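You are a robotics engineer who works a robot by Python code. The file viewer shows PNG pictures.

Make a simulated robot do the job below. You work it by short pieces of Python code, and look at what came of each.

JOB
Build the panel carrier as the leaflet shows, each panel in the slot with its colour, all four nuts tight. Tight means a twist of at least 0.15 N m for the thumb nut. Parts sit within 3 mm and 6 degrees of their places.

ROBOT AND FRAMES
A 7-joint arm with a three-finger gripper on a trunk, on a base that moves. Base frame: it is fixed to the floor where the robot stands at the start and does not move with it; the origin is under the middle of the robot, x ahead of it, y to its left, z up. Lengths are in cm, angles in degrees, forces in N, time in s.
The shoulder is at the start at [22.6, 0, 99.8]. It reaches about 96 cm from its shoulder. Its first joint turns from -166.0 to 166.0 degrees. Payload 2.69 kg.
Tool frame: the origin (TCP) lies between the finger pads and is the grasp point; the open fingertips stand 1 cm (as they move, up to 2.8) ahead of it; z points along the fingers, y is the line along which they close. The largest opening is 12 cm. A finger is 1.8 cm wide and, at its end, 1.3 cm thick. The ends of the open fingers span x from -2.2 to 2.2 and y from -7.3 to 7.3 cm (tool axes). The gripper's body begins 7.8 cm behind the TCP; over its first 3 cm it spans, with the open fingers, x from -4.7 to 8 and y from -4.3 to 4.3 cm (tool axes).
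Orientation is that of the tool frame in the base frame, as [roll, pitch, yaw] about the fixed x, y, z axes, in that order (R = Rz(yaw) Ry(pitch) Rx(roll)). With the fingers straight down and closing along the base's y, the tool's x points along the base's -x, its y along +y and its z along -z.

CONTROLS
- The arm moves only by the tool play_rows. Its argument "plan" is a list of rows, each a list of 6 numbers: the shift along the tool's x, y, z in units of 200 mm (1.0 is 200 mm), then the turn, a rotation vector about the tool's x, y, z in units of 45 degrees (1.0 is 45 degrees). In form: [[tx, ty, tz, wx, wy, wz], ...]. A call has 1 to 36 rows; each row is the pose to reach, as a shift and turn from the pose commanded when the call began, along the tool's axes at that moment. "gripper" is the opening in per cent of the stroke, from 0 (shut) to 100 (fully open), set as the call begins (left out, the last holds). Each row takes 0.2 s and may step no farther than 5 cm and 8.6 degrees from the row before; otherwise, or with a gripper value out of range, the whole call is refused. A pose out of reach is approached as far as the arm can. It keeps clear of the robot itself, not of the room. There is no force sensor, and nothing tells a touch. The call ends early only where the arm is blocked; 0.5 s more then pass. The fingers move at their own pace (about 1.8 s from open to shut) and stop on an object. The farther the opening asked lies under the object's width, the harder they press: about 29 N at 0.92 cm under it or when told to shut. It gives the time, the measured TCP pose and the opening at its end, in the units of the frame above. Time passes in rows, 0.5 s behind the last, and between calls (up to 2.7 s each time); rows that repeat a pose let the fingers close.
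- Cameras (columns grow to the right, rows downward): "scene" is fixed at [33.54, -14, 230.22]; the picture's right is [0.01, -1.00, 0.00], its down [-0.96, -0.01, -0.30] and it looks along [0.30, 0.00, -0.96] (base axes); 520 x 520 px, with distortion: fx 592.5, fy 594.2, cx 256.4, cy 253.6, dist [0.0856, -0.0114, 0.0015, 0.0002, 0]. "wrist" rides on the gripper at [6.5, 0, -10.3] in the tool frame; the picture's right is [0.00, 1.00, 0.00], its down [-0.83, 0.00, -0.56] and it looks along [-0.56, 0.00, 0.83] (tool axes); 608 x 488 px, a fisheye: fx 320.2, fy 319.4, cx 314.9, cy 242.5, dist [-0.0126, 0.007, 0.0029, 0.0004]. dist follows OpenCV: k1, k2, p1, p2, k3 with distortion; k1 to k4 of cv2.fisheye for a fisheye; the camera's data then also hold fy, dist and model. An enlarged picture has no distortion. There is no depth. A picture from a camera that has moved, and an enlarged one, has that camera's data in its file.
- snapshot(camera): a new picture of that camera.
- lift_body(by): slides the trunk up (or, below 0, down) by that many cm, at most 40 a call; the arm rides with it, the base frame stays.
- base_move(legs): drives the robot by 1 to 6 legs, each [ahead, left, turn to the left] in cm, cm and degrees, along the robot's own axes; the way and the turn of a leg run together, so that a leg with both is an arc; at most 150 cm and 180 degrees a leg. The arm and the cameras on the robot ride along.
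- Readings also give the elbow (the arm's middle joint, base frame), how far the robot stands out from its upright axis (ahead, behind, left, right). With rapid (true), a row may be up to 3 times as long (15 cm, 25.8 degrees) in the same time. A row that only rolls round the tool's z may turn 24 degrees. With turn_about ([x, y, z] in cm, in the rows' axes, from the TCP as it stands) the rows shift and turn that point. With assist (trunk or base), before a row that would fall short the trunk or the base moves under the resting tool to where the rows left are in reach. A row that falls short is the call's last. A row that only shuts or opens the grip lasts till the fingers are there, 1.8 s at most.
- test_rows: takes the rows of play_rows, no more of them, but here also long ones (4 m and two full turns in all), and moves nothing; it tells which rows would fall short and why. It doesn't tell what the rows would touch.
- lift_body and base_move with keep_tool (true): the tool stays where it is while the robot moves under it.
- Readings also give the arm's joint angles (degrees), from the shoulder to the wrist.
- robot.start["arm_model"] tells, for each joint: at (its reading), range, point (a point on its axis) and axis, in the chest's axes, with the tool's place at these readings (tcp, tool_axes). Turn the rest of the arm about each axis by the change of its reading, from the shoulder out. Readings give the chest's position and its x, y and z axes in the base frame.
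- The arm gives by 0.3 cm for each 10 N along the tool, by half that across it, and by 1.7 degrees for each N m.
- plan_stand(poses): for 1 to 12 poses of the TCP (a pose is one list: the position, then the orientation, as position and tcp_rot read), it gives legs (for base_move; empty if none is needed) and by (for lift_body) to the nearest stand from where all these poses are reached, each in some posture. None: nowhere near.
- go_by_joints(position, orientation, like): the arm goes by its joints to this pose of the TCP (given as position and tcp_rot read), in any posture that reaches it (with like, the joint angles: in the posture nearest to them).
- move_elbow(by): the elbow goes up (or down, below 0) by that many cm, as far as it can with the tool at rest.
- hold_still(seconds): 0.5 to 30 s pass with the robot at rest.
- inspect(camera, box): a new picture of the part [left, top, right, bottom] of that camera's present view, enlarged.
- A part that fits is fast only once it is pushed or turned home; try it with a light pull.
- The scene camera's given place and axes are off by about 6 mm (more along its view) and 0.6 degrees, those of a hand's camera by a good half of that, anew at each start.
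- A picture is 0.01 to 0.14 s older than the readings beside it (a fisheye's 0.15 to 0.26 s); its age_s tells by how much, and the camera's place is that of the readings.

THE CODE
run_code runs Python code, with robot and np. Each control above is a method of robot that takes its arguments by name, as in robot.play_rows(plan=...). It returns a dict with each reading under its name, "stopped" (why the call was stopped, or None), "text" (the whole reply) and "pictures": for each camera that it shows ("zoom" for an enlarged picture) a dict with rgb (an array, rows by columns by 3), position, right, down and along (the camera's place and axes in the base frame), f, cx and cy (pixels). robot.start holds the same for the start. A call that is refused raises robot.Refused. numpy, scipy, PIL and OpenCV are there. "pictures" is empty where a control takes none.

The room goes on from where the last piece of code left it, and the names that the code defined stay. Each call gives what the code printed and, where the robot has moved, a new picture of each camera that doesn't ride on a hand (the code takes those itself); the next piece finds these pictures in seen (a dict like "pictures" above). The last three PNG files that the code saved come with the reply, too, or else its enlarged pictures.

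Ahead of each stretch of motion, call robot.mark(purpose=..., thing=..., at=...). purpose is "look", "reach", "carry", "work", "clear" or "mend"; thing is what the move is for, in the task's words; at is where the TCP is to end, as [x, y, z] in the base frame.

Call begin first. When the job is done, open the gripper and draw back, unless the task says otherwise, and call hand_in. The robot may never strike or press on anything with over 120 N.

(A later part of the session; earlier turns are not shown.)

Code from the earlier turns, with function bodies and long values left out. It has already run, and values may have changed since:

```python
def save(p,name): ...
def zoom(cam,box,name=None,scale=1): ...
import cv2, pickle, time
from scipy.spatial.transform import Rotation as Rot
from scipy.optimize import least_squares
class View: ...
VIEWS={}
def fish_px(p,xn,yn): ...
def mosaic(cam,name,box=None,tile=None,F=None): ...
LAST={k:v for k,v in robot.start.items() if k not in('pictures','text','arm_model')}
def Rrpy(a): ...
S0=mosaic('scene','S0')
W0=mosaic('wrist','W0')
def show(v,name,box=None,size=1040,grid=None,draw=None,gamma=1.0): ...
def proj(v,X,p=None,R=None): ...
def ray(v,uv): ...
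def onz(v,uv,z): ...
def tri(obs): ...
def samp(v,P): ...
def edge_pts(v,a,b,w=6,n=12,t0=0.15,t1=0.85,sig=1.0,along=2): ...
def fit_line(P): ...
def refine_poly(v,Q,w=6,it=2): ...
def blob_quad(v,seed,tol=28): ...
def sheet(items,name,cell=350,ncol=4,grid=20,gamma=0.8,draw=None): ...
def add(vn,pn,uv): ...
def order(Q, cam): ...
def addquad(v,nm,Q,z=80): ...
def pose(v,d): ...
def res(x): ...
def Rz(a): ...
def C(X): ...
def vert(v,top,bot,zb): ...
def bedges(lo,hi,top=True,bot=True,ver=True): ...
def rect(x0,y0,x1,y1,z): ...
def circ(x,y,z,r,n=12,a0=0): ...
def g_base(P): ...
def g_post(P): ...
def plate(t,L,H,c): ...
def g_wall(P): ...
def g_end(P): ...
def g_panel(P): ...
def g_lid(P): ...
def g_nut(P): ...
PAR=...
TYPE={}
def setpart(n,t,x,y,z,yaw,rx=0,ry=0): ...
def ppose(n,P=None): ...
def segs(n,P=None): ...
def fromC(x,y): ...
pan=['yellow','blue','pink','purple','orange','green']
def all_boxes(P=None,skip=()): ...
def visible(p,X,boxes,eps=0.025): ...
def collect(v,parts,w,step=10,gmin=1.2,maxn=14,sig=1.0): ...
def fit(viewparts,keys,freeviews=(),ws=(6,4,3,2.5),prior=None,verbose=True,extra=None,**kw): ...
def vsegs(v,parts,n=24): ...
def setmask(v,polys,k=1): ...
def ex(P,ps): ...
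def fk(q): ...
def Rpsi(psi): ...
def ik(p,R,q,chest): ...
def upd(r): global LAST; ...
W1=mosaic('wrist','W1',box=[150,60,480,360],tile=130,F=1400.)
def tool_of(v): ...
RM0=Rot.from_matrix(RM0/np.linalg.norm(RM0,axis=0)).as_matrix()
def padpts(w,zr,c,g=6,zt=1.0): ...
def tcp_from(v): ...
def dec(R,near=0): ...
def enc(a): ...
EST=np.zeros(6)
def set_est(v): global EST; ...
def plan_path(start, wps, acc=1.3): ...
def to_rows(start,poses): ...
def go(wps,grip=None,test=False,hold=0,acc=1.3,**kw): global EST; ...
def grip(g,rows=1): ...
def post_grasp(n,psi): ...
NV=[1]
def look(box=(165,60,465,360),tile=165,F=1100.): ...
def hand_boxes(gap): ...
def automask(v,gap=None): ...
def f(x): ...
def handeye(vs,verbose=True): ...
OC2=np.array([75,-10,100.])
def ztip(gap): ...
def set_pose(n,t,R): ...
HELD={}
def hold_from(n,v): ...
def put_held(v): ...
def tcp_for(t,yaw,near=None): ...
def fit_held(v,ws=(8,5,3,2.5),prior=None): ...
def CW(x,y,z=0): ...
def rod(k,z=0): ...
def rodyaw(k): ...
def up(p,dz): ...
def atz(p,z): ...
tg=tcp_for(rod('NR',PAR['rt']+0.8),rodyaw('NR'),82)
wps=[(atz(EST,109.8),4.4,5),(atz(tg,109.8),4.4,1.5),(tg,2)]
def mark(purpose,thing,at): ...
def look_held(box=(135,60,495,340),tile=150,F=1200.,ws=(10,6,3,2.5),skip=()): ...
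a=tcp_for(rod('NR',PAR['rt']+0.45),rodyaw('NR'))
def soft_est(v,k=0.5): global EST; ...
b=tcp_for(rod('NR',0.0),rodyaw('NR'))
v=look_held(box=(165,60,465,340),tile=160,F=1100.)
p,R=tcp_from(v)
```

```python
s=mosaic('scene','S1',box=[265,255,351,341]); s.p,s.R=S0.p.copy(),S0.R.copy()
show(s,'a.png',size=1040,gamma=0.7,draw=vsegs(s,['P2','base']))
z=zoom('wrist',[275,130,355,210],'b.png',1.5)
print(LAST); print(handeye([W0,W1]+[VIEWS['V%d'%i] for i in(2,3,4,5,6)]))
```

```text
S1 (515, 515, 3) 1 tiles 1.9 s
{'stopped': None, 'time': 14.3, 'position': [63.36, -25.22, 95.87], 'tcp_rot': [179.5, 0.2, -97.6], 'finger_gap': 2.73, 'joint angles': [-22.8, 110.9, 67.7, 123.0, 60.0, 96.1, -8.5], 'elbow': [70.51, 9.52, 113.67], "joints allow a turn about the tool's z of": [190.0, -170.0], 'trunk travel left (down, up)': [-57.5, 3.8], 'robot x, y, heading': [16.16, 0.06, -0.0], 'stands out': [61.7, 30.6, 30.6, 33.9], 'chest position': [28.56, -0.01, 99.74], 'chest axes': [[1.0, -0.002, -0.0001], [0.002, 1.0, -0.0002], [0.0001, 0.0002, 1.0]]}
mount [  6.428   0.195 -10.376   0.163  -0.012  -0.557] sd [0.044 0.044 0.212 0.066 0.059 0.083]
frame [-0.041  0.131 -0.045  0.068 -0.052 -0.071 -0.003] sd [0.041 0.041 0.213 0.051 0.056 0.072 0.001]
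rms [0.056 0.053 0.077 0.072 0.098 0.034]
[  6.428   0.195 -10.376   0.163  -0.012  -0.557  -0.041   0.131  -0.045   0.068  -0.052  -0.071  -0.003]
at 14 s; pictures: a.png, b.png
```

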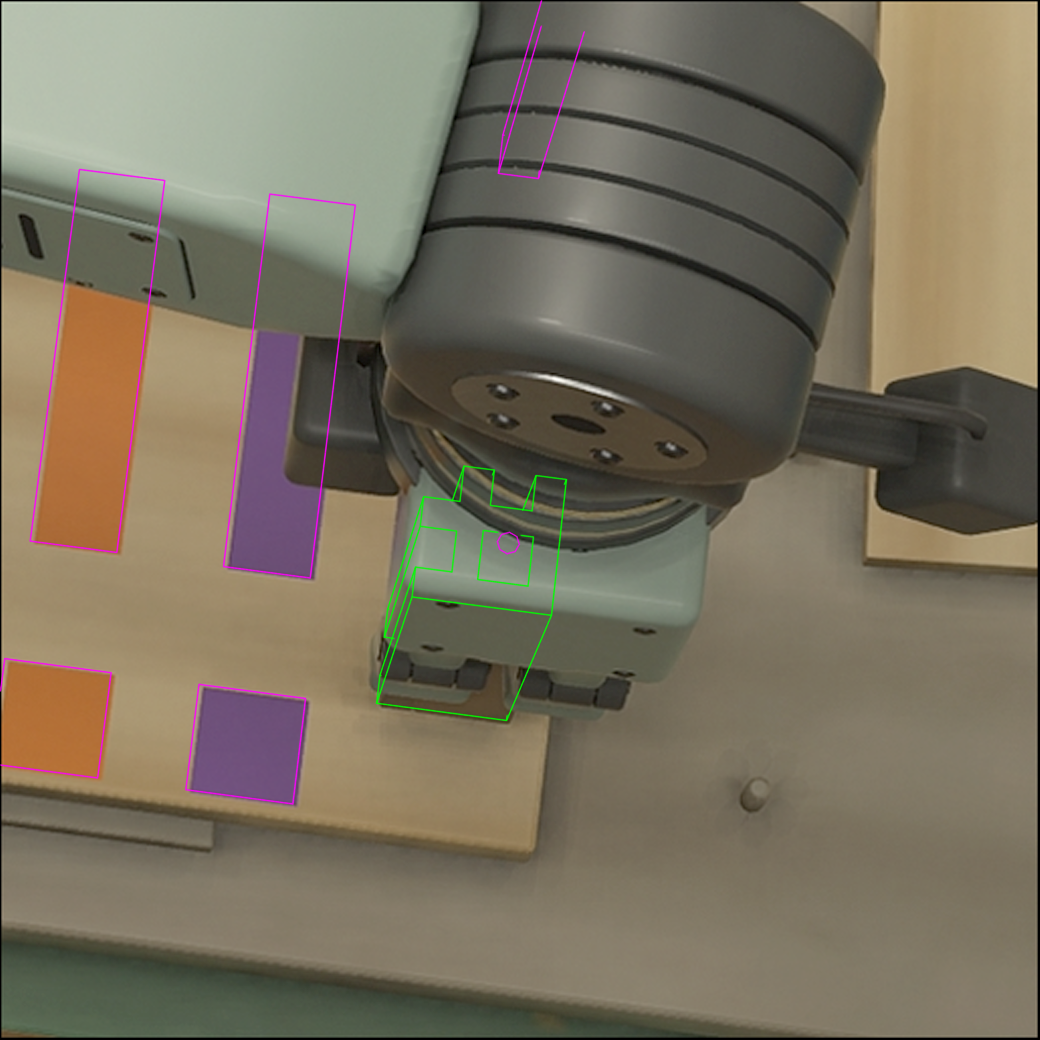

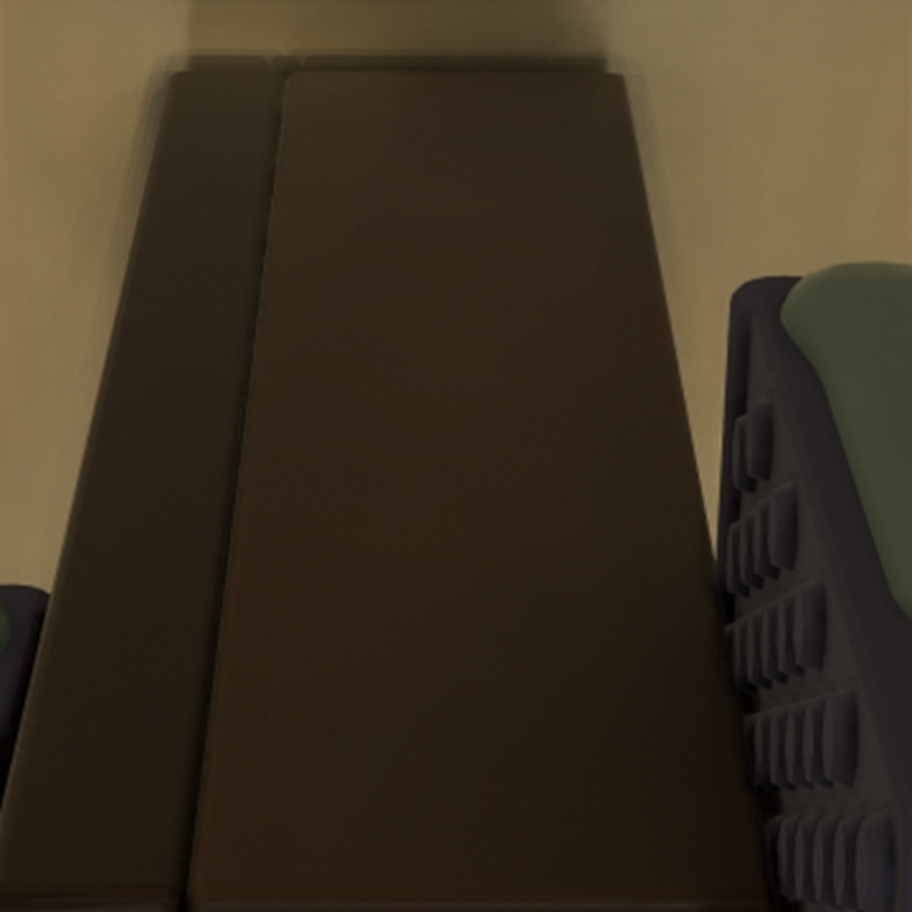

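```python
mark('work','press the first corner post home',up(EST,-0.1))
r=go([(up(EST,-0.5),0.3)])
v=look_held(box=(165,60,465,340),tile=160,F=1100.)
p,R=tcp_from(v); print('actual-EST',np.r_[p,dec(R,EST[3])]-EST); print('post bottom - seat',ppose('P2')[0]-rod('NR',0))
show(v,'a.png',size=900,draw=vsegs(v,list(TYPE)))
```

```text
t 15.0 pos [63.3, -25.27, 95.53] rot [179.6, 0.1, -97.6] gap 2.73 q [-22.9, 110.7, 67.9, 123.3, 60.3, 95.8, -8.6] elbow [70.43, 9.9, 113.82] chest [28.53, -0.01, 99.77]  
rows 2 EST [ 63.37  -25.518  95.158  82.188   0.417   0.188] read-EST [-0.07   0.248  0.372] [ 0.212 -0.265  0.195]
V7 (1158, 1303, 3) 6 tiles 13.7 s
V7/base:138,0.11

V7 dp [0.024 0.01  0.459] dr [-0.092  0.107  0.227] sd [0.009 0.007 0.009 0.017 0.024 0.019]
V7/P2:108,0.35
P2.x=63.054(-0.001,s0.005) P2.y=-25.435(-0.012,s0.005) P2.z=85.381(+0.010,s0.014) P2.yaw=-7.436(-0.056,s0.119) P2.rx=0.100(-0.045,s0.043) P2.ry=-0.108(-0.034,s0.034)
in-hand change [ 0.012 -0.001 -0.01 ] [0.04  0.04  0.056]
in hand [ 0.005  0.245 10.226] [-89.85   -0.43    0.169]
actual-EST [-0.02  -0.002  0.447  0.226 -0.093  0.108]
post bottom - seat [-0.021 -0.025 -0.009]
at 15 s; pictures: scene, a.png
```

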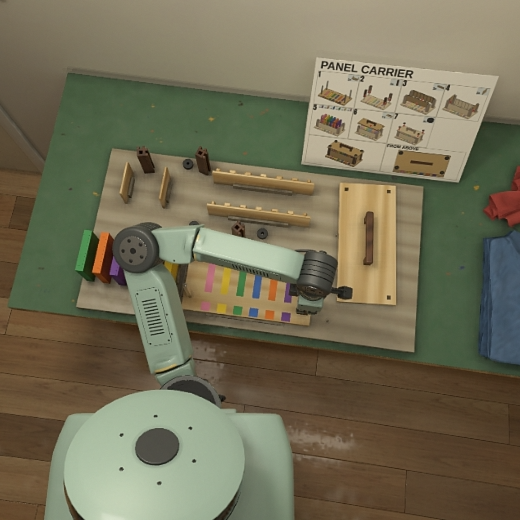

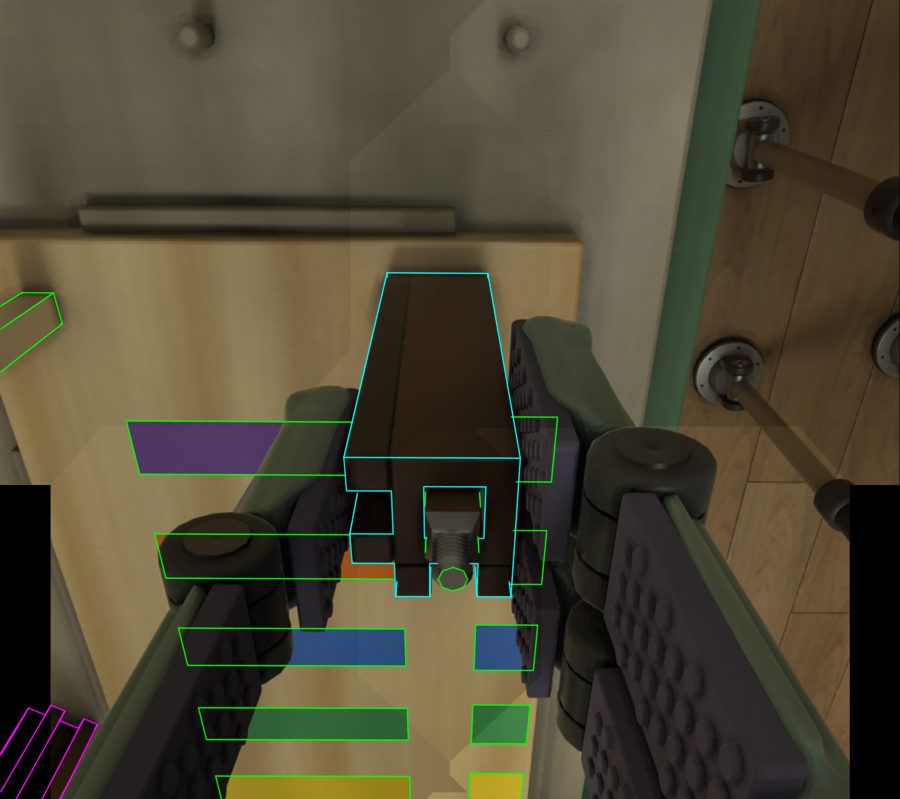

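```python
def T4(e): M=np.eye(4); M[:3,:3]=enc(e[3:]); M[:3,3]=e[:3]; return M
inv=np.linalg.inv; V=VIEWS
MNT=[np.array([6.42,0.195,-10.39]),Rot.from_rotvec(np.radians([0.15,0.0,-0.57])).as_matrix()@RM0]
e0=np.array([70.673,-10.649,110.235,-0.242,0.056,-0.035]); CM=T4(e0); W1.cm=CM.copy()
V['V2'].cm=T4(V['V2'].est)
A=V['V2'].cm@inv(T4(np.array([85.047,9.846,99.319,51.657,-0.15,-0.024]))); V['V3'].cm=A@T4(V['V3'].est); V['V4'].cm=A@T4(V['V4'].est)
A=V['V4'].cm@inv(T4(np.array([63.463,-25.735,108.628,82.429,0.923,-0.127]))); V['V5'].cm=A@T4(V['V5'].est)
e5=V['V5'].est+np.array([-0.055*.5,-0.031*.5,-0.112,-0.178*.5,-0.087*.5,0.161*.5])
A=V['V5'].cm@inv(T4(e5)); CM=A@T4(EST)
FREE=[W1,V['V2'],V['V4'],V['V5']]
SC=0.9965
def fitG(verbose=True):
    global GG
    def m(x,cm):
        G=Rot.from_rotvec(np.radians(x[3:6])).as_matrix(); return OC2+G@(cm[:3,3]-OC2)/SC+x[:3],G@cm[:3,:3]
    def f(x):
        r=[]
        for v in FREE:
            p,R=tcp_from(v); a,b=m(x,v.cm); r.append(np.r_[(p-a)/0.08,Rot.from_matrix(R@b.T).as_rotvec(degrees=True)/0.2])
        return np.concatenate(r)
    s=least_squares(f,np.zeros(6)); GG=lambda cm:m(s.x,cm)
    if verbose: print('G',s.x); print((s.fun.reshape(-1,6)*[.08,.08,.08,.2,.2,.2])[-8:])
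def nominal_est():
    global EST
    p,R=GG(CM); new=np.r_[p,dec(R,EST[3])]; print('nominal-EST',new-EST); EST=new
def to_rows(start,poses):
    R0=enc(start[3:]); rows=[]; prev=np.zeros(3)
    for p in poses:
        w=Rot.from_matrix(R0.T@enc(p[3:])).as_rotvec(degrees=True); n=np.linalg.norm(w)
        if n>90 and np.linalg.norm(w-prev)>100: w=w*(n-360)/n
        prev=w; rows.append([float(x) for x in np.r_[R0.T@(p[:3]-start[:3])*SC/20,w/45]])
    return rows
def play(poses,grip=None,**kw):
    global EST,CM
    while len(poses):
        k=min(36,len(poses)); rows=to_rows(EST,poses[:k]); a=dict(plan=rows,**kw)
        if grip is not None: a['gripper']=float(grip); grip=None
        r=upd(robot.play_rows(**a)); EST=np.array(poses[k-1]).copy(); poses=poses[k:]
        D=np.eye(4); D[:3,3]=np.array(rows[-1][:3])*20; D[:3,:3]=Rot.from_rotvec(np.radians(np.array(rows[-1][3:])*45)).as_matrix(); CM=CM@D
        if r.get('stopped'): print(r['text']); raise RuntimeError('stopped')
    print('rows',k,'EST',EST,'read-EST',np.array(r['position'])-EST[:3],dec(Rrpy(r['tcp_rot']),EST[3])-EST[3:])
    return r
def go(wps,grip=None,test=False,hold=0,acc=1.3,**kw):
    poses=plan_path(EST,wps,acc)
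    if hold: poses=np.r_[poses,[poses[-1]]*hold]
    t=robot.test_rows(plan=to_rows(EST,poses[:36]))['text']
    if test: print(len(poses),'rows',t); return poses
    if 'every row is in reach' not in t: print(t); raise RuntimeError('not in reach')
    return play(poses,grip,**kw)
def look(box=(165,60,465,360),tile=165,F=1100.):
    NV[0]+=1; v=mosaic('wrist','V%d'%NV[0],box=list(box),tile=tile,F=F)
    R=enc(EST[3:]); v.p=EST[:3]+R@MNT[0]; v.R=R@MNT[1]; v.est=EST.copy(); v.gap=LAST['finger_gap']; v.cm=CM.copy(); automask(v); return v
def err(v):
    p,R=tcp_from(v); d=np.r_[p,dec(R,EST[3])]-EST; print('actual-EST',d); return d
def look_free(parts=None,ws=(10,6,3,2.5),free=True,**kw):
    v=look(**kw); fit([(v,parts or list(TYPE))],[],[v],ws=ws); err(v)
    if free: FREE.append(v)
    return v
fitG(); nominal_est()
set_pose('P2',rod('NR'),Rz(np.radians(rodyaw('NR')))); HELD['n']=None
mark('clear','first corner post',EST)
grip(40)
psi=PAR['P3.yaw']+180; g=np.r_[post_grasp('P3',psi)[:2],94.2,psi,0,0]; print(g)
mark('reach','second corner post',g)
r=go([(atz(EST,102.5),3.5,3),(atz(g,102),4.4,4),(g,2.0)])
v=look_free(); show(v,'a.png',size=900,draw=vsegs(v,list(TYPE)))
```

```text
G [ 0.089 -0.114 -0.107 -0.107  0.052  0.025]
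[[-0.082 -0.009  0.084  0.007  0.048  0.025]
 [ 0.028  0.015 -0.048 -0.17   0.087 -0.13 ]
 [ 0.048  0.004  0.033  0.145 -0.15   0.115]
 [ 0.006 -0.01  -0.068  0.058  0.014 -0.062]]
nominal-EST [-0.07  -0.002  0.01   0.024 -0.293  0.143]
t 15.8 pos [63.24, -25.24, 95.19] rot [179.6, 0.1, -97.6] gap 4.84 q [-22.9, 110.6, 68.3, 123.8, 60.6, 95.4, -8.8] elbow [70.52, 9.93, 113.64] chest [28.54, -0.04, 99.73]  
[101.866  15.476  94.2    95.514   0.      0.   ]
t 20.5 pos [101.65, 15.46, 94.33] rot [-180.0, -0.1, -84.6] gap 4.84 q [-41.4, 103.4, 82.0, 53.2, 83.8, 104.3, 71.0] elbow [67.0, 20.29, 108.79] chest [28.47, -0.04, 99.92]  
rows 21 EST [101.866  15.476  94.2    95.514   0.      0.   ] read-EST [-0.216 -0.016  0.13 ] [-0.114 -0.1   -0.009]
V8 (1244, 1301, 3) 4 tiles 9.7 s
V8/P3:104,1.01 V8/E1:27,0.54 V8/E2:11,1.10

V8 dp [ 0.253 -0.002  0.025] dr [0.033 1.164 0.614] sd [0.018 0.012 0.006 0.046 0.063 0.04 ]
actual-EST [-0.027 -0.002  0.041  0.614  0.027  1.164]
at 20 s; pictures: scene, a.png
```

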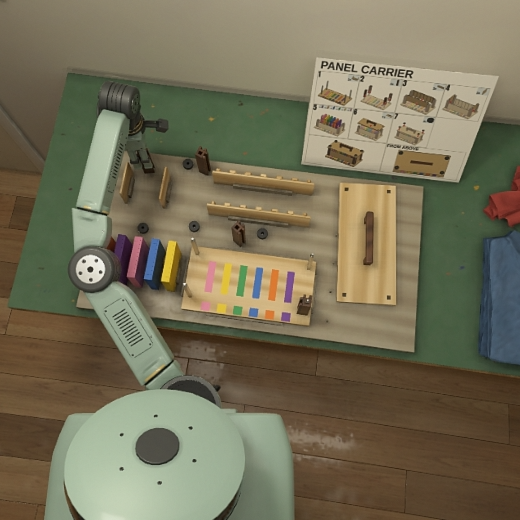

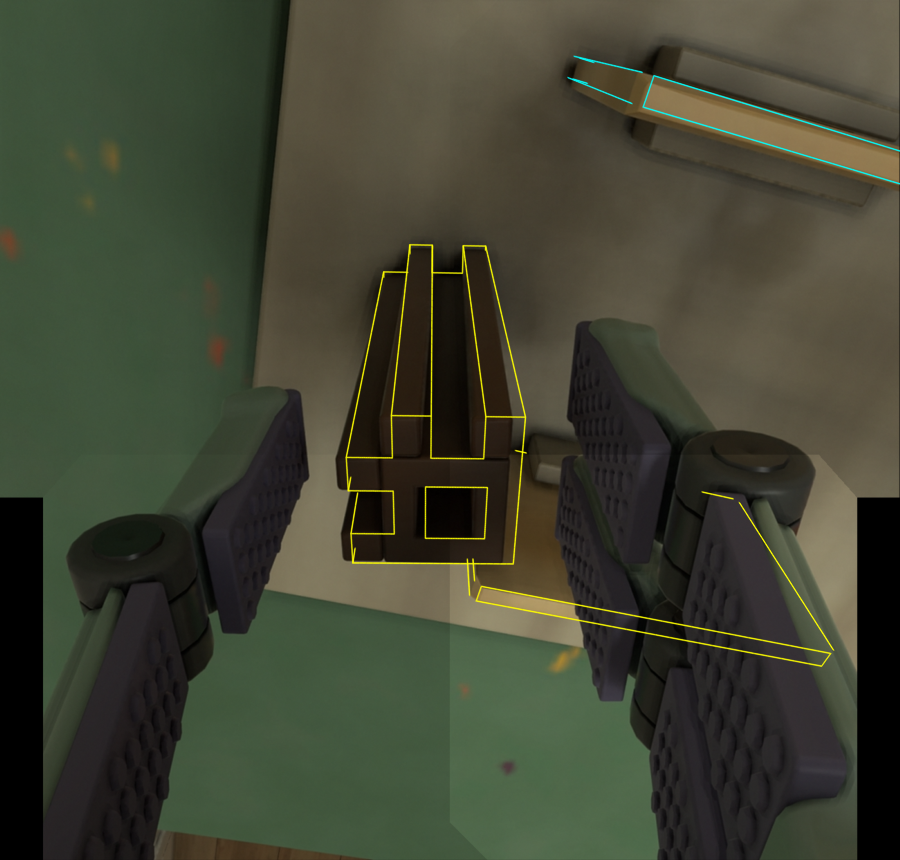

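```python
def coarse(v,parts,rng=0.36,step=0.06,zr=0.24,move_part=None):
    boxes=all_boxes(); Xs=[];Ns=[]; H,W=v.rgb.shape[:2]
    for n in parts:
        S=segs(n); dep=((S-v.p)@v.R)[...,2]; U=proj(v,S); L=np.linalg.norm(U[:,1]-U[:,0],axis=1)
        for i in range(len(S)):
            if dep[i].min()<3 or L[i]<6: continue
            k=int(np.clip(L[i]/20,1,10)); ts=(np.arange(k)+.5)/k; d=(U[i,1]-U[i,0])/L[i]
            Xs.append(S[i,0]+ts[:,None]*(S[i,1]-S[i,0])); Ns.append(np.tile([-d[1],d[0]],(k,1)))
    X=np.concatenate(Xs);N=np.concatenate(Ns); u=proj(v,X)
    ok=(u[:,0]>30)&(u[:,1]>30)&(u[:,0]<W-30)&(u[:,1]<H-30); X,N,u=X[ok],N[ok],u[ok]
    ok=visible(v.p,X,boxes)&~v.mask[u[:,1].astype(int),u[:,0].astype(int)]; X,N=X[ok],N[ok]
    im=cv2.GaussianBlur(np.sqrt(v.rgb.astype(np.float32)+5)*12,(0,0),2.0); gx=cv2.Sobel(im,cv2.CV_32F,1,0)/8; gy=cv2.Sobel(im,cv2.CV_32F,0,1)/8
    a=np.arange(-rng,rng+1e-6,step); c=np.arange(-zr,zr+1e-6,step*2); D=np.array([(x,y,z) for x in a for y in a for z in c])
    u=np.rint(proj(v,X[None]-D[:,None])).astype(int); ux=np.clip(u[...,0],0,W-1);uy=np.clip(u[...,1],0,H-1)
    gsc=np.linalg.norm(gx[uy,ux]*N[None,:,0,None]+gy[uy,ux]*N[None,:,1,None],axis=-1); sc=np.minimum(gsc,4).mean(1); d=D[sc.argmax()]
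    print('coarse',d,round(float(sc.max()),2),'at0',round(float(sc[np.linalg.norm(D,axis=1).argmin()]),2),len(X))
    if move_part:
        for k,x in zip('xyz',-d): PAR[move_part+'.'+k]+=x
    else: v.p=v.p+d
def locate(v,parts,ws=(6,4,3,2.5),**kw):
    coarse(v,parts,**kw); fit([(v,parts)],[],[v],ws=ws,prior={v.name:(0.3,0.1)})
def look_free(parts=None,free=True,**kw):
    v=look(**kw); locate(v,parts or list(TYPE)); err(v)
    if free: FREE.append(v)
    return v
def look_held(box=(165,60,465,340),tile=160,F=1100.,skip=()):
    v=look(box,tile,F); n=HELD['n']; put_held(v)
    locate(v,[m for m in TYPE if m!=n and m not in skip]); put_held(v); fit_held(v); err(v); return v
R=enc(EST[3:]); v.p=EST[:3]+R@MNT[0]; v.R=R@MNT[1]
locate(v,list(TYPE)); err(v); show(v,'a.png',size=900,draw=vsegs(v,list(TYPE)))
```

```text
coarse [-0.18 -0.06  0.12] 2.88 at0 1.14 152
V8/P3:207,0.65 V8/E1:26,0.53 V8/E2:8,0.89

V8 dp [-0.019 -0.025  0.028] dr [-0.009 -0.003 -0.064] sd [0.007 0.007 0.006 0.026 0.025 0.036]
actual-EST [-0.191 -0.086  0.147 -0.064 -0.009 -0.003]
at 20 s; pictures: a.png
```

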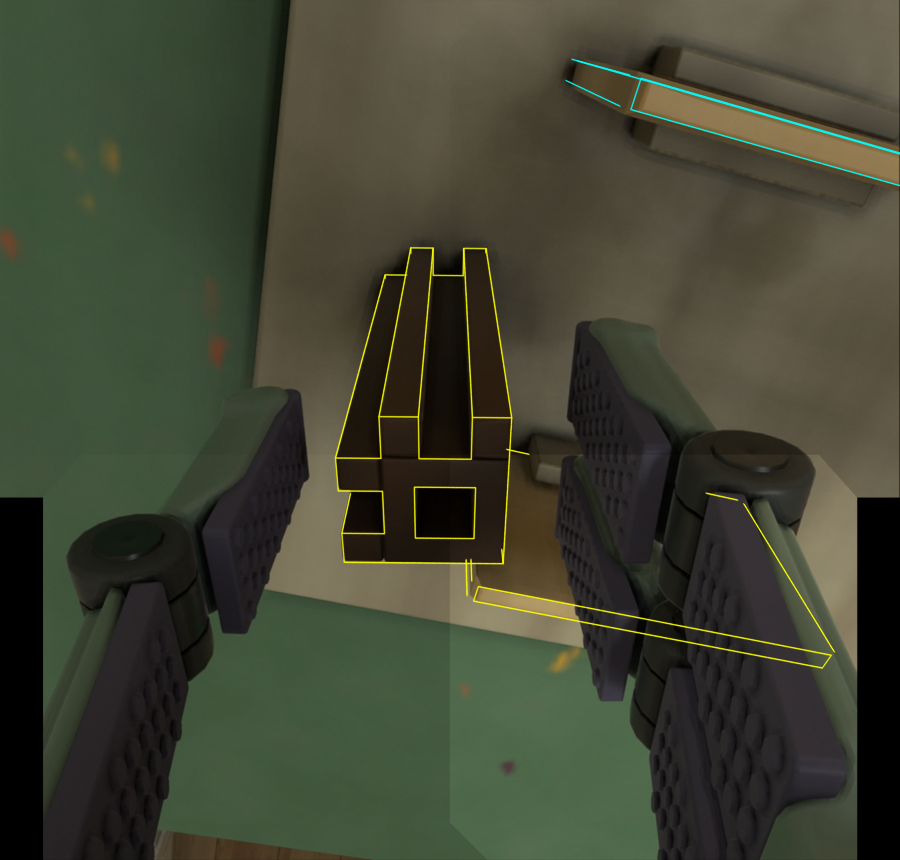

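```python
def close_at(v,target,k=1.0,rows=4,g=0):
    soft_est(v,k); r=play(np.array([target]*rows),grip=g); return r
def assume_held(n):
    t,Rp=ppose(n); R=enc(EST[3:]); HELD.update(n=n,t=R.T@(t-EST[:3]),R=R.T@Rp)
    if PAR[n+'.z'] is None: PAR[n+'.z']=PAR['zk']
r=close_at(v,g)
assert 2.5<r['finger_gap']<2.85
assume_held('P3'); fitG(); nominal_est()
tg=tcp_for(rod('NL',PAR['rt']+0.8),rodyaw('NL'),82); print(tg)
mark('carry','second corner post onto the near left rod',up(tg,-12.85))
mid=atz(EST+(tg-EST)*0.45,109.8)
r=go([(atz(EST,105),4.4,3),(mid,4.4,5),(atz(tg,109.8),4.4,1.5),(tg,2)])
v=look_held(); FREE.append(v); print('post bottom - rod tip',ppose('P3')[0]-rod('NL',PAR['rt']))
show(v,'a.png',size=900,draw=vsegs(v,list(TYPE)))
```

```text
actual-EST [-0.191 -0.086  0.147 -0.064 -0.009 -0.003]
t 21.4 pos [101.85, 15.62, 94.15] rot [-180.0, -0.1, -84.6] gap 2.71 q [-41.2, 103.2, 82.2, 52.8, 84.0, 104.1, 71.2] elbow [67.42, 20.58, 108.58] chest [28.47, -0.03, 99.92]  
rows 4 EST [101.866  15.476  94.2    95.514   0.      0.   ] read-EST [-0.016  0.144 -0.05 ] [-0.114 -0.1   -0.009]
G [ 0.053 -0.13  -0.079 -0.082  0.03   0.043]
[[-0.042  0.013  0.059 -0.018  0.07   0.007]
 [ 0.07   0.028 -0.088 -0.195  0.109 -0.148]
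 [ 0.083  0.028  0.016  0.12  -0.128  0.097]
 [ 0.039  0.012 -0.085  0.033  0.037 -0.08 ]
 [-0.149 -0.081  0.098 -0.034  0.019 -0.081]]
nominal-EST [ 0.149  0.081 -0.098  0.081  0.034 -0.019]
[ 67.115   2.795 108.465  82.55    0.      0.   ]
t 25.2 pos [67.16, 2.96, 108.51] rot [-179.9, -0.1, -97.5] gap 2.71 q [-75.1, 113.5, 46.4, 117.8, 45.8, 111.8, 36.2] elbow [49.46, 29.97, 116.41] chest [28.57, -0.03, 99.73]  
rows 16 EST [ 67.115   2.795 108.465  82.55    0.      0.   ] read-EST [0.045 0.165 0.045] [-0.05  -0.112 -0.086]
V9 (1158, 1303, 3) 6 tiles 15.2 s
coarse [ 0.06 -0.06  0.12] 3.53 at0 3.27 241
V9/base:157,0.24 V9/E1:1,0.09 V9/yellow:42,1.33 V9/blue:5,0.89 V9/pink:21,0.70 V9/purple:41,0.64 V9/orange:51,0.87 V9/green:41,0.37 V9/N2:24,0.93 V9/N3:12,0.52

V9 dp [-0.037  0.051 -0.093] dr [-0.048 -0.081  0.05 ] sd [0.015 0.015 0.011 0.028 0.027 0.011]
V9/P3:166,0.59
P3.x=66.802(-0.015,s0.005) P3.y=2.781(-0.034,s0.005) P3.z=98.374(+0.112,s0.014) P3.yaw=-98.246(-0.845,s0.113) P3.rx=0.033(+0.081,s0.038) P3.ry=0.384(+0.466,s0.027)
in-hand change [ 0.035  0.01  -0.112] [-0.473 -0.017  0.845]
in hand [ 0.035  0.359 10.112] [179.155   0.472  -0.02 ]
actual-EST [ 0.033 -0.017  0.023  0.05  -0.048 -0.081]
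post bottom - rod tip [ 0.032 -0.059  0.934]
at 25 s; pictures: scene, a.png
```

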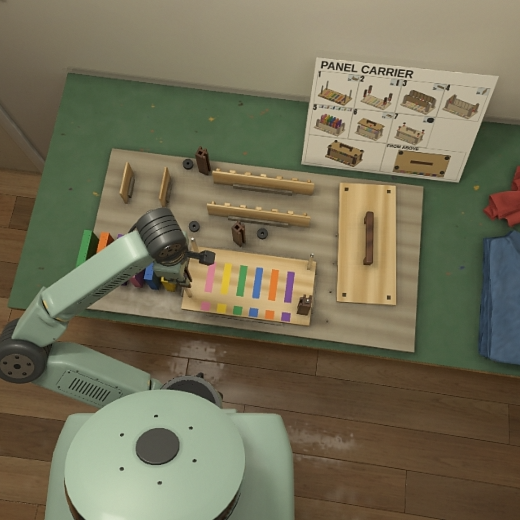

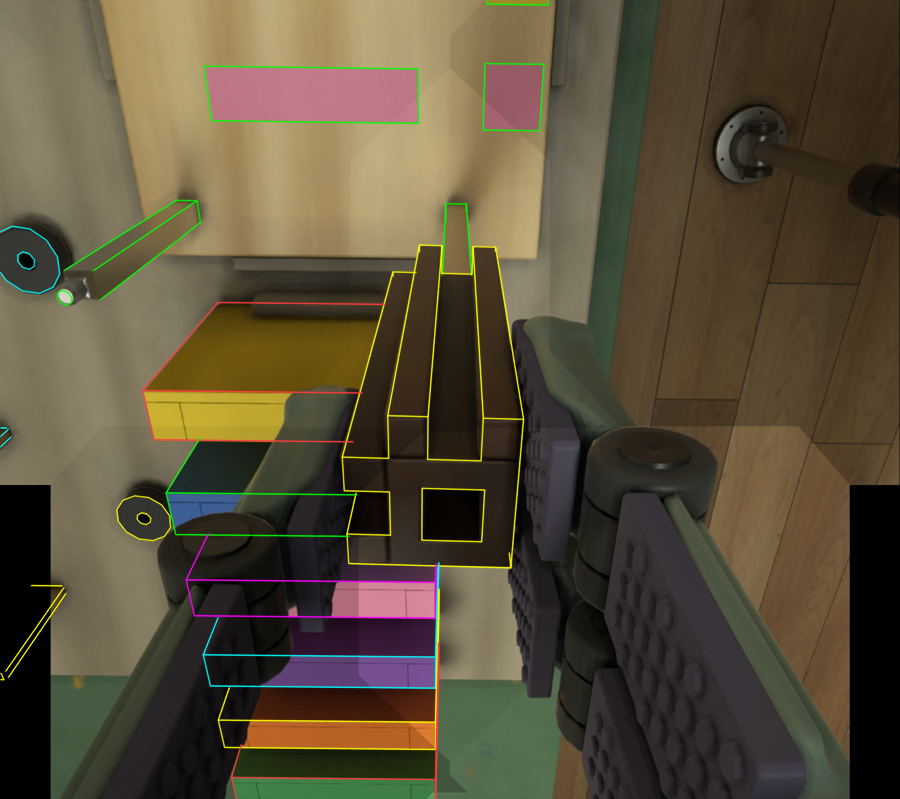

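```python
NS=[1]
def scene(box):
    NS[0]+=1; s=mosaic('scene','S%d'%NS[0],box=list(box)); s.p,s.R=S0.p.copy(),S0.R.copy(); s.mask=np.zeros(s.rgb.shape[:2],bool); return s
s=scene([180,240,325,330])
fit([(s,['base','P2','W1','N1','P1'])],['base.x','base.y','base.yaw','P2.x','P2.y','P2.z','P2.yaw','W1.x','W1.y','N1.x','N1.y','P1.x','P1.y'],[],ws=(4,3,2.5))
show(s,'a.png',size=1000,draw=vsegs(s,['base','P2']))
fit([(v,['base','yellow','blue','pink','purple','orange','green','N2','N3'])],[],[v],ws=(3,2.5),prior={v.name:(0.3,0.1)}); put_held(v); err(v)
print('post bottom - rod tip',ppose('P3')[0]-rod('NL',PAR['rt']))
```

```text
S2 (539, 868, 3) 4 tiles 6.1 s
S2/base:412,0.05 S2/P2:68,0.19 S2/P1:14,0.07
base.x=70.346(-0.044,s0.003) base.y=-12.076(-0.076,s0.002) base.yaw=-7.469(-0.019,s0.014) P2.x=62.812(-0.263,s0.079) P2.y=-25.443(-0.033,s0.029) P2.z=86.147(+0.757,s0.374) P2.yaw=-7.794(-0.344,s0.281) W1.x=87.174(+0.000,s3.500) W1.y=-14.191(+0.000,s3.500) N1.x=83.269(+0.000,s3.500) N1.y=-15.224(+0.000,s3.500) P1.x=81.650(-0.027,s0.017) P1.y=-9.022(-0.006,s0.014)
V9/base:156,0.15 V9/yellow:43,0.21 V9/blue:5,0.02 V9/pink:21,0.18 V9/purple:39,0.27 V9/orange:49,0.38 V9/green:41,0.45 V9/N2:25,0.33 V9/N3:12,0.20

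V9 dp [-0.055 -0.034  0.101] dr [-0.076 -0.027 -0.015] sd [0.013 0.01  0.008 0.018 0.022 0.01 ]
actual-EST [-0.016 -0.065  0.116  0.034 -0.123 -0.108]
post bottom - rod tip [ 0.028 -0.046  1.027]
at 25 s; pictures: a.png
```

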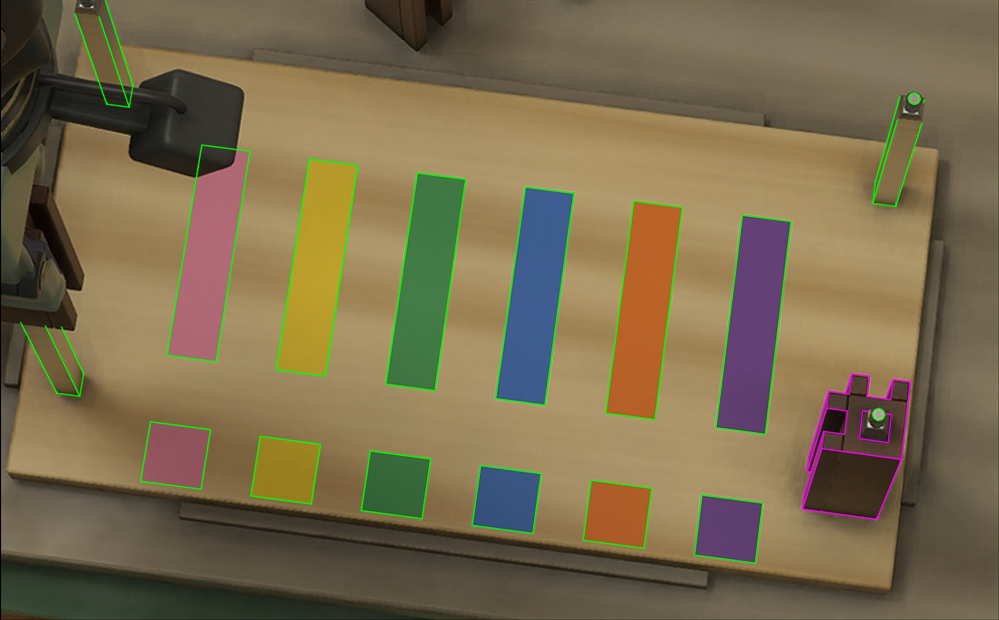

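```python
set_pose('P2',rod('NR'),Rz(np.radians(rodyaw('NR'))))
def insert_post(k,v,press=0.15):
    n=HELD['n']; soft_est(v,0.7)
    a=tcp_for(rod(k,PAR['rt']+0.45),rodyaw(k)); b=tcp_for(rod(k,-press),rodyaw(k))
    r=go([(a,0.5,0.15),(up(a,-2.2),0.8,0.5),(up(b,1),2.0,0.5),(b,0.6)])
    v=look_held(); print('post bottom - seat',ppose(n)[0]-rod(k,0)); return v
v=insert_post('NL',v)
show(v,'a.png',size=900,draw=vsegs(v,list(TYPE)))
```

```text
actual-EST [-0.016 -0.065  0.116  0.034 -0.123 -0.108]
t 27.7 pos [66.99, 2.99, 95.44] rot [-179.2, 0.0, -96.6] gap 2.71 q [-78.1, 103.5, 58.3, 134.8, 58.3, 101.1, 32.8] elbow [48.44, 33.21, 110.15] chest [28.49, -0.08, 99.89]  
rows 11 EST [67.008  2.773 95.355 83.376 -0.075 -0.467] read-EST [-0.018  0.217  0.085] [ 0.024 -0.017 -0.328]
V10 (1158, 1303, 3) 6 tiles 16.7 s
coarse [-0.06  0.    0.24] 3.03 at0 2.32 146
V10/base:130,0.20 V10/yellow:30,1.46 V10/blue:34,0.49 V10/pink:24,0.77 V10/purple:12,1.73 V10/orange:5,1.98

V10 dp [ 0.026  0.008 -0.012] dr [ 0.066  0.032 -0.1  ] sd [0.01  0.015 0.006 0.04  0.026 0.013]
V10/P3:153,0.53
P3.x=66.672(-0.024,s0.005) P3.y=2.804(+0.009,s0.005) P3.z=85.441(-0.034,s0.016) P3.yaw=-96.539(+1.031,s0.108) P3.rx=0.044(-0.022,s0.045) P3.ry=0.349(+0.317,s0.026)
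in-hand change [-0.006  0.026  0.034] [-0.312  0.048 -1.031]
in hand [ 0.03   0.384 10.146] [-179.814    0.784    0.039]
actual-EST [-0.028  0.018  0.235 -0.1    0.065  0.032]
post bottom - seat [-0.058  0.038  0.051]
at 28 s; pictures: scene, a.png
```

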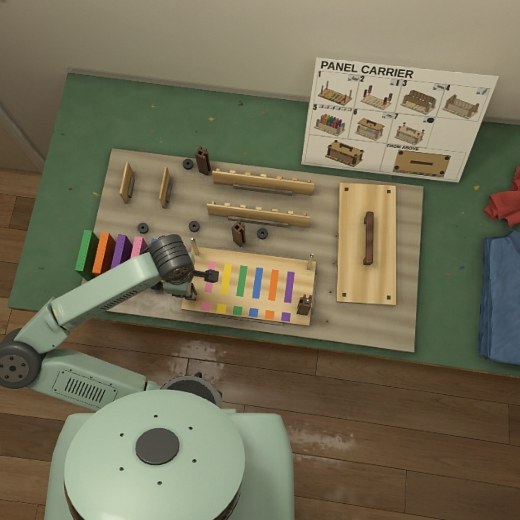

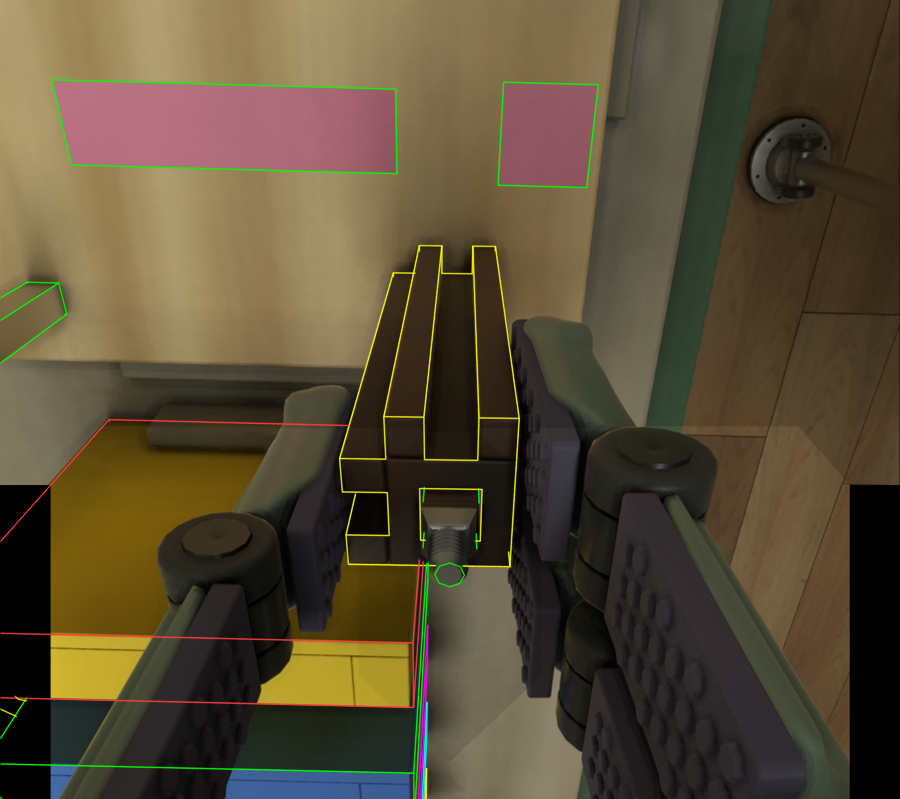

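```python
set_pose('P3',rod('NL'),Rz(np.radians(rodyaw('NL')))); HELD['n']=None
mark('clear','second corner post',EST)
grip(40); fitG(False); nominal_est()
psi=PAR['P4.yaw']+270; g=np.r_[post_grasp('P4',psi)[:2],94.6,psi,0,0]; print(g)
mark('reach','third corner post',g)
r=go([(atz(EST,102.8),3.5,2.5),(atz(g,102.3),4.4,4),(g,2.0)])
v=look_free(); show(v,'a.png',size=900,draw=vsegs(v,list(TYPE)))
```

```text
t 28.5 pos [66.87, 2.94, 95.25] rot [-179.9, -0.1, -96.5] gap 4.76 q [-77.8, 103.5, 58.8, 134.7, 58.2, 101.1, 32.7] elbow [48.72, 33.25, 109.83] chest [28.53, -0.08, 99.86]  
nominal-EST [-0.01   0.053 -0.097 -0.015  0.086  0.073]
[101.304   0.214  94.6   154.879   0.      0.   ]
t 32.5 pos [101.12, 0.27, 94.64] rot [180.0, 0.3, -25.1] gap 4.76 q [-33.0, 110.6, 92.3, 62.0, 70.6, 97.7, -5.0] elbow [68.94, 15.54, 112.15] chest [28.68, 0.06, 99.76]  
rows 18 EST [101.304   0.214  94.6   154.879   0.      0.   ] read-EST [-0.184  0.056  0.04 ] [0.021 0.127 0.272]
V11 (1244, 1301, 3) 4 tiles 9.5 s
coarse [-0.06 -0.06  0.24] 3.2 at0 1.45 198
V11/P4:201,0.96 V11/W2:19,2.07 V11/E1:28,0.64 V11/yellow:13,0.88 V11/blue:9,2.29 V11/pink:2,1.85 V11/N2:27,0.51 V11/N3:13,0.89 V11/N4:39,1.15

V11 dp [ 0.062 -0.004  0.155] dr [-0.077  0.086  0.004] sd [0.004 0.005 0.006 0.019 0.015 0.016]
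actual-EST [-0.014 -0.078  0.4    0.004 -0.077  0.086]
at 32 s; pictures: scene, a.png
```

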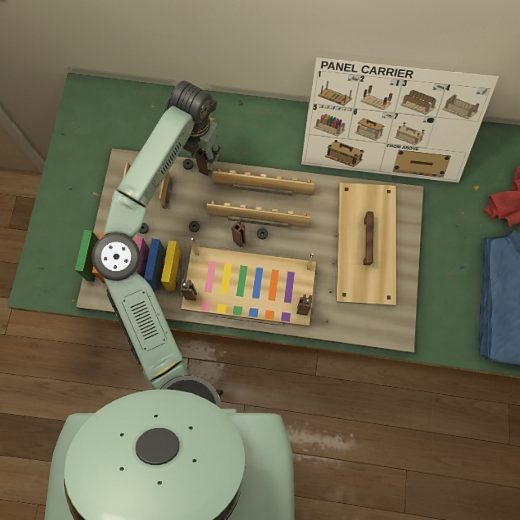

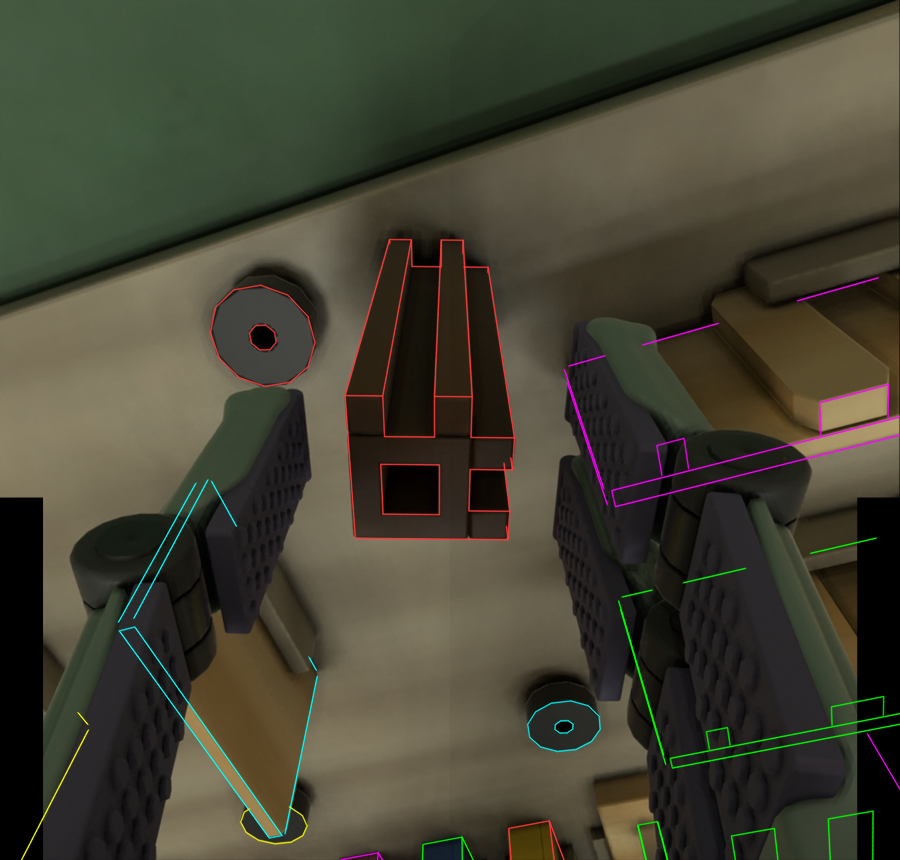

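```python
W1.gap=12; automask(W1)
still=['P1','P4','W1','W2','E1','E2','N1','N2','N3','N4']+pan
keys=[n+'.'+k for n in ['P4','P1','E1','E2','W1','W2'] for k in('x','y','yaw')]+[n+'.'+k for n in['N1','N2','N3','N4'] for k in'xy']+['pH','pa','ph','plip','pg','nuH','nr','nh']
vs=[V['V2'],V['V11']]
fit([(u,still) for u in [S0,W0,W1]+vs],keys,vs,ws=(4,3,2.5)); err(v)
show(v,'a.png',size=1300,draw=vsegs(v,list(TYPE)),gamma=0.7)
```

```text
S0/P1:86,0.23 S0/P4:93,0.24 S0/W1:77,0.19 S0/W2:79,0.23 S0/E1:53,0.38 S0/E2:51,0.41 S0/N1:20,0.46 S0/N2:20,0.39 S0/N3:20,0.32 S0/N4:20,0.50 S0/yellow:72,0.08 S0/blue:71,0.07 S0/pink:65,0.07 S0/purple:67,0.06 S0/orange:65,0.10 S0/green:66,0.09 W0/P1:129,0.22 W0/P4:55,0.25 W0/W1:99,0.27 W0/W2:86,0.32 W0/E1:71,0.30 W0/E2:15,0.07 W0/N1:26,0.47 W0/N2:23,0.51 W0/N4:20,0.39 W0/yellow:43,0.29 W0/blue:6,0.15 W1/P1:146,0.29 W1/P4:99,0.29 W1/W1:116,0.23 W1/W2:87,0.28 W1/N1:32,0.22 W1/N2:32,0.26 W1/N4:16,0.35 W1/yellow:15,0.43 V2/W1:16,0.83 V2/E1:19,1.90 V2/E2:73,0.30 V2/N2:42,0.90 V2/N3:28,0.32 V2/N4:3,0.92 V2/yellow:24,0.14 V2/blue:62,0.30 V2/pink:47,0.42 V2/purple:8,0.09 V11/P4:197,0.58 V11/W2:19,0.27 V11/E1:29,0.33 V11/N2:27,0.22 V11/N3:13,1.12 V11/N4:40,0.81 V11/yellow:13,1.09 V11/blue:9,1.49 V11/pink:2,1.84
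P4.x=101.445(-0.006,s0.004) P4.y=0.522(-0.008,s0.003) P4.yaw=-115.432(-0.311,s0.092) P1.x=81.668(+0.018,s0.004) P1.y=-9.020(+0.002,s0.002) P1.yaw=-132.544(-0.062,s0.108) E1.x=94.825(-0.032,s0.009) E1.y=10.103(-0.003,s0.003) E1.yaw=82.557(-0.022,s0.054) E2.x=96.126(+0.025,s0.007) E2.y=20.067(+0.004,s0.005) E2.yaw=82.646(+0.199,s0.059) W1.x=87.174(-0.001,s0.002) W1.y=-14.192(-0.001,s0.002) W1.yaw=-7.457(+0.013,s0.017) W2.x=96.128(+0.000,s0.003) W2.y=-15.360(-0.001,s0.003) W2.yaw=-7.510(-0.002,s0.025) N1.x=83.246(-0.023,s0.006) N1.y=-15.228(-0.004,s0.006) N2.x=85.172(-0.018,s0.004) N2.y=2.486(+0.003,s0.004) N3.x=84.645(-0.013,s0.006) N3.y=15.669(-0.006,s0.007) N4.x=102.771(-0.044,s0.006) N4.y=4.706(-0.005,s0.005) pH=10.401(+0.014,s0.004) pa=0.985(+0.001,s0.001) ph=0.482(-0.000,s0.003) plip=1.676(-0.006,s0.002) pg=0.392(-0.009,s0.002) nuH=1.487(+0.031,s0.006) nr=1.388(-0.005,s0.002) nh=0.372(+0.008,s0.003)
V2 dp [-0.003  0.002 -0.001] dr [ 0.003 -0.001 -0.009] sd [0.008 0.011 0.008 0.031 0.02  0.013]
V11 dp [-0.007  0.01  -0.015] dr [-0.049  0.076 -0.035] sd [0.008 0.006 0.008 0.021 0.023 0.021]
actual-EST [-0.034 -0.073  0.39  -0.031 -0.125  0.162]
at 32 s; pictures: a.png
```

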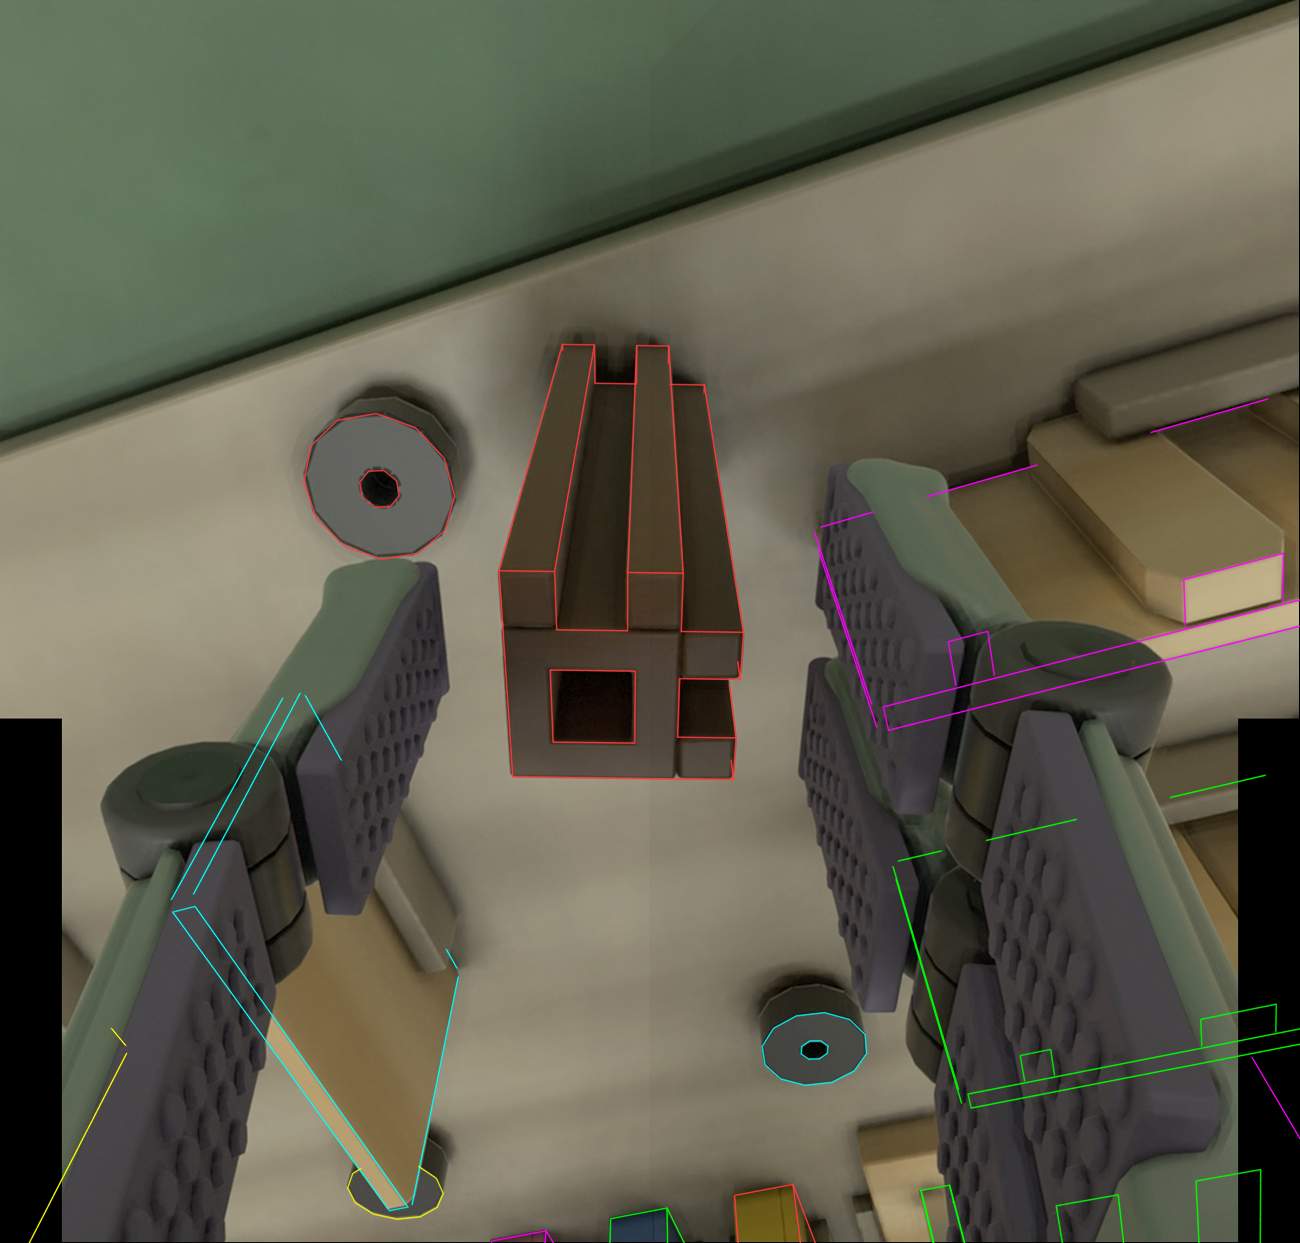

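```python
FREE.remove(v)
g=np.r_[post_grasp('P4',psi)[:2],94.7,PAR['P4.yaw']+270,0,0]
r=close_at(v,g)
assert 2.5<r['finger_gap']<2.85
assume_held('P4'); nominal_est()
tg=tcp_for(rod('FL',PAR['rt']+0.8),rodyaw('FL'),82); print(tg)
mark('carry','third corner post onto the far left rod',up(tg,-12.85))
mid=atz(EST+(tg-EST)*0.5,tg[2]+1.0)
r=go([(atz(EST,106),4.4,3),(mid,4.4,5),(up(tg,1.0),4.4,1.5),(tg,2)])
s=scene([239,240,325,326]); fit([(s,['base'])],['base.x','base.y','base.yaw'],[],ws=(4,3,2.5))
for n,k in(('P2','NR'),('P3','NL')): set_pose(n,rod(k),Rz(np.radians(rodyaw(k))))
v=look_held(); FREE.append(v); print('post bottom - rod tip',ppose('P4')[0]-rod('FL',PAR['rt']))
show(v,'a.png',size=900,draw=vsegs(v,list(TYPE)))
```

```text
actual-EST [-0.034 -0.073  0.39  -0.031 -0.125  0.162]
t 33.6 pos [101.18, 0.48, 94.37] rot [-179.9, -0.1, -25.6] gap 2.7 q [-33.3, 110.4, 92.3, 62.5, 70.8, 97.2, -4.6] elbow [68.8, 15.66, 112.06] chest [28.68, 0.06, 99.76]  
rows 4 EST [101.298   0.207  94.7   154.568   0.      0.   ] read-EST [-0.118  0.273 -0.33 ] [-0.168  0.047 -0.133]
nominal-EST [ 0.034  0.074 -0.39   0.031  0.125 -0.162]
[ 77.321   1.376 108.965  82.531   0.      0.   ]
t 37.2 pos [77.31, 1.56, 109.01] rot [179.8, 0.2, -97.6] gap 2.7 q [-61.1, 114.6, 57.4, 101.9, 56.2, 113.2, 42.3] elbow [56.64, 26.42, 116.39] chest [28.68, 0.06, 99.76]  
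rows 16 EST [ 77.321   1.376 108.965  82.531   0.      0.   ] read-EST [-0.011  0.184  0.045] [-0.13   0.225  0.172]
S3 (515, 515, 3) 1 tiles 2.7 s
S3/base:232,0.05
base.x=70.317(-0.029,s0.005) base.y=-12.058(+0.018,s0.003) base.yaw=-7.361(+0.108,s0.025)
V12 (1158, 1303, 3) 6 tiles 15.0 s
coarse [ 0.   -0.06  0.12] 3.43 at0 2.81 280
V12/base:116,0.14 V12/P3:190,0.79 V12/W1:40,0.34 V12/E1:40,0.46 V12/yellow:30,0.70 V12/pink:17,0.17 V12/purple:19,0.22 V12/orange:25,0.19 V12/green:19,0.30 V12/N2:32,0.58

V12 dp [ 0.022 -0.035  0.066] dr [ 0.015 -0.012  0.087] sd [0.013 0.009 0.006 0.017 0.021 0.009]
V12/P4:114,0.43
P4.x=77.692(+0.010,s0.005) P4.y=1.247(+0.003,s0.007) P4.z=98.689(+0.261,s0.024) P4.yaw=-187.193(+0.190,s0.121) P4.rx=0.619(+0.604,s0.073) P4.ry=0.213(+0.225,s0.026)
in-hand change [-0.004 -0.01  -0.261] [-0.3   -0.571 -0.19 ]
in hand [-0.006 -0.357 10.463] [90.19   0.301 -0.57 ]
actual-EST [ 0.014 -0.091  0.188  0.087  0.015 -0.012]
post bottom - rod tip [ 0.081 -0.117  1.248]
at 37 s; pictures: scene, a.png
```

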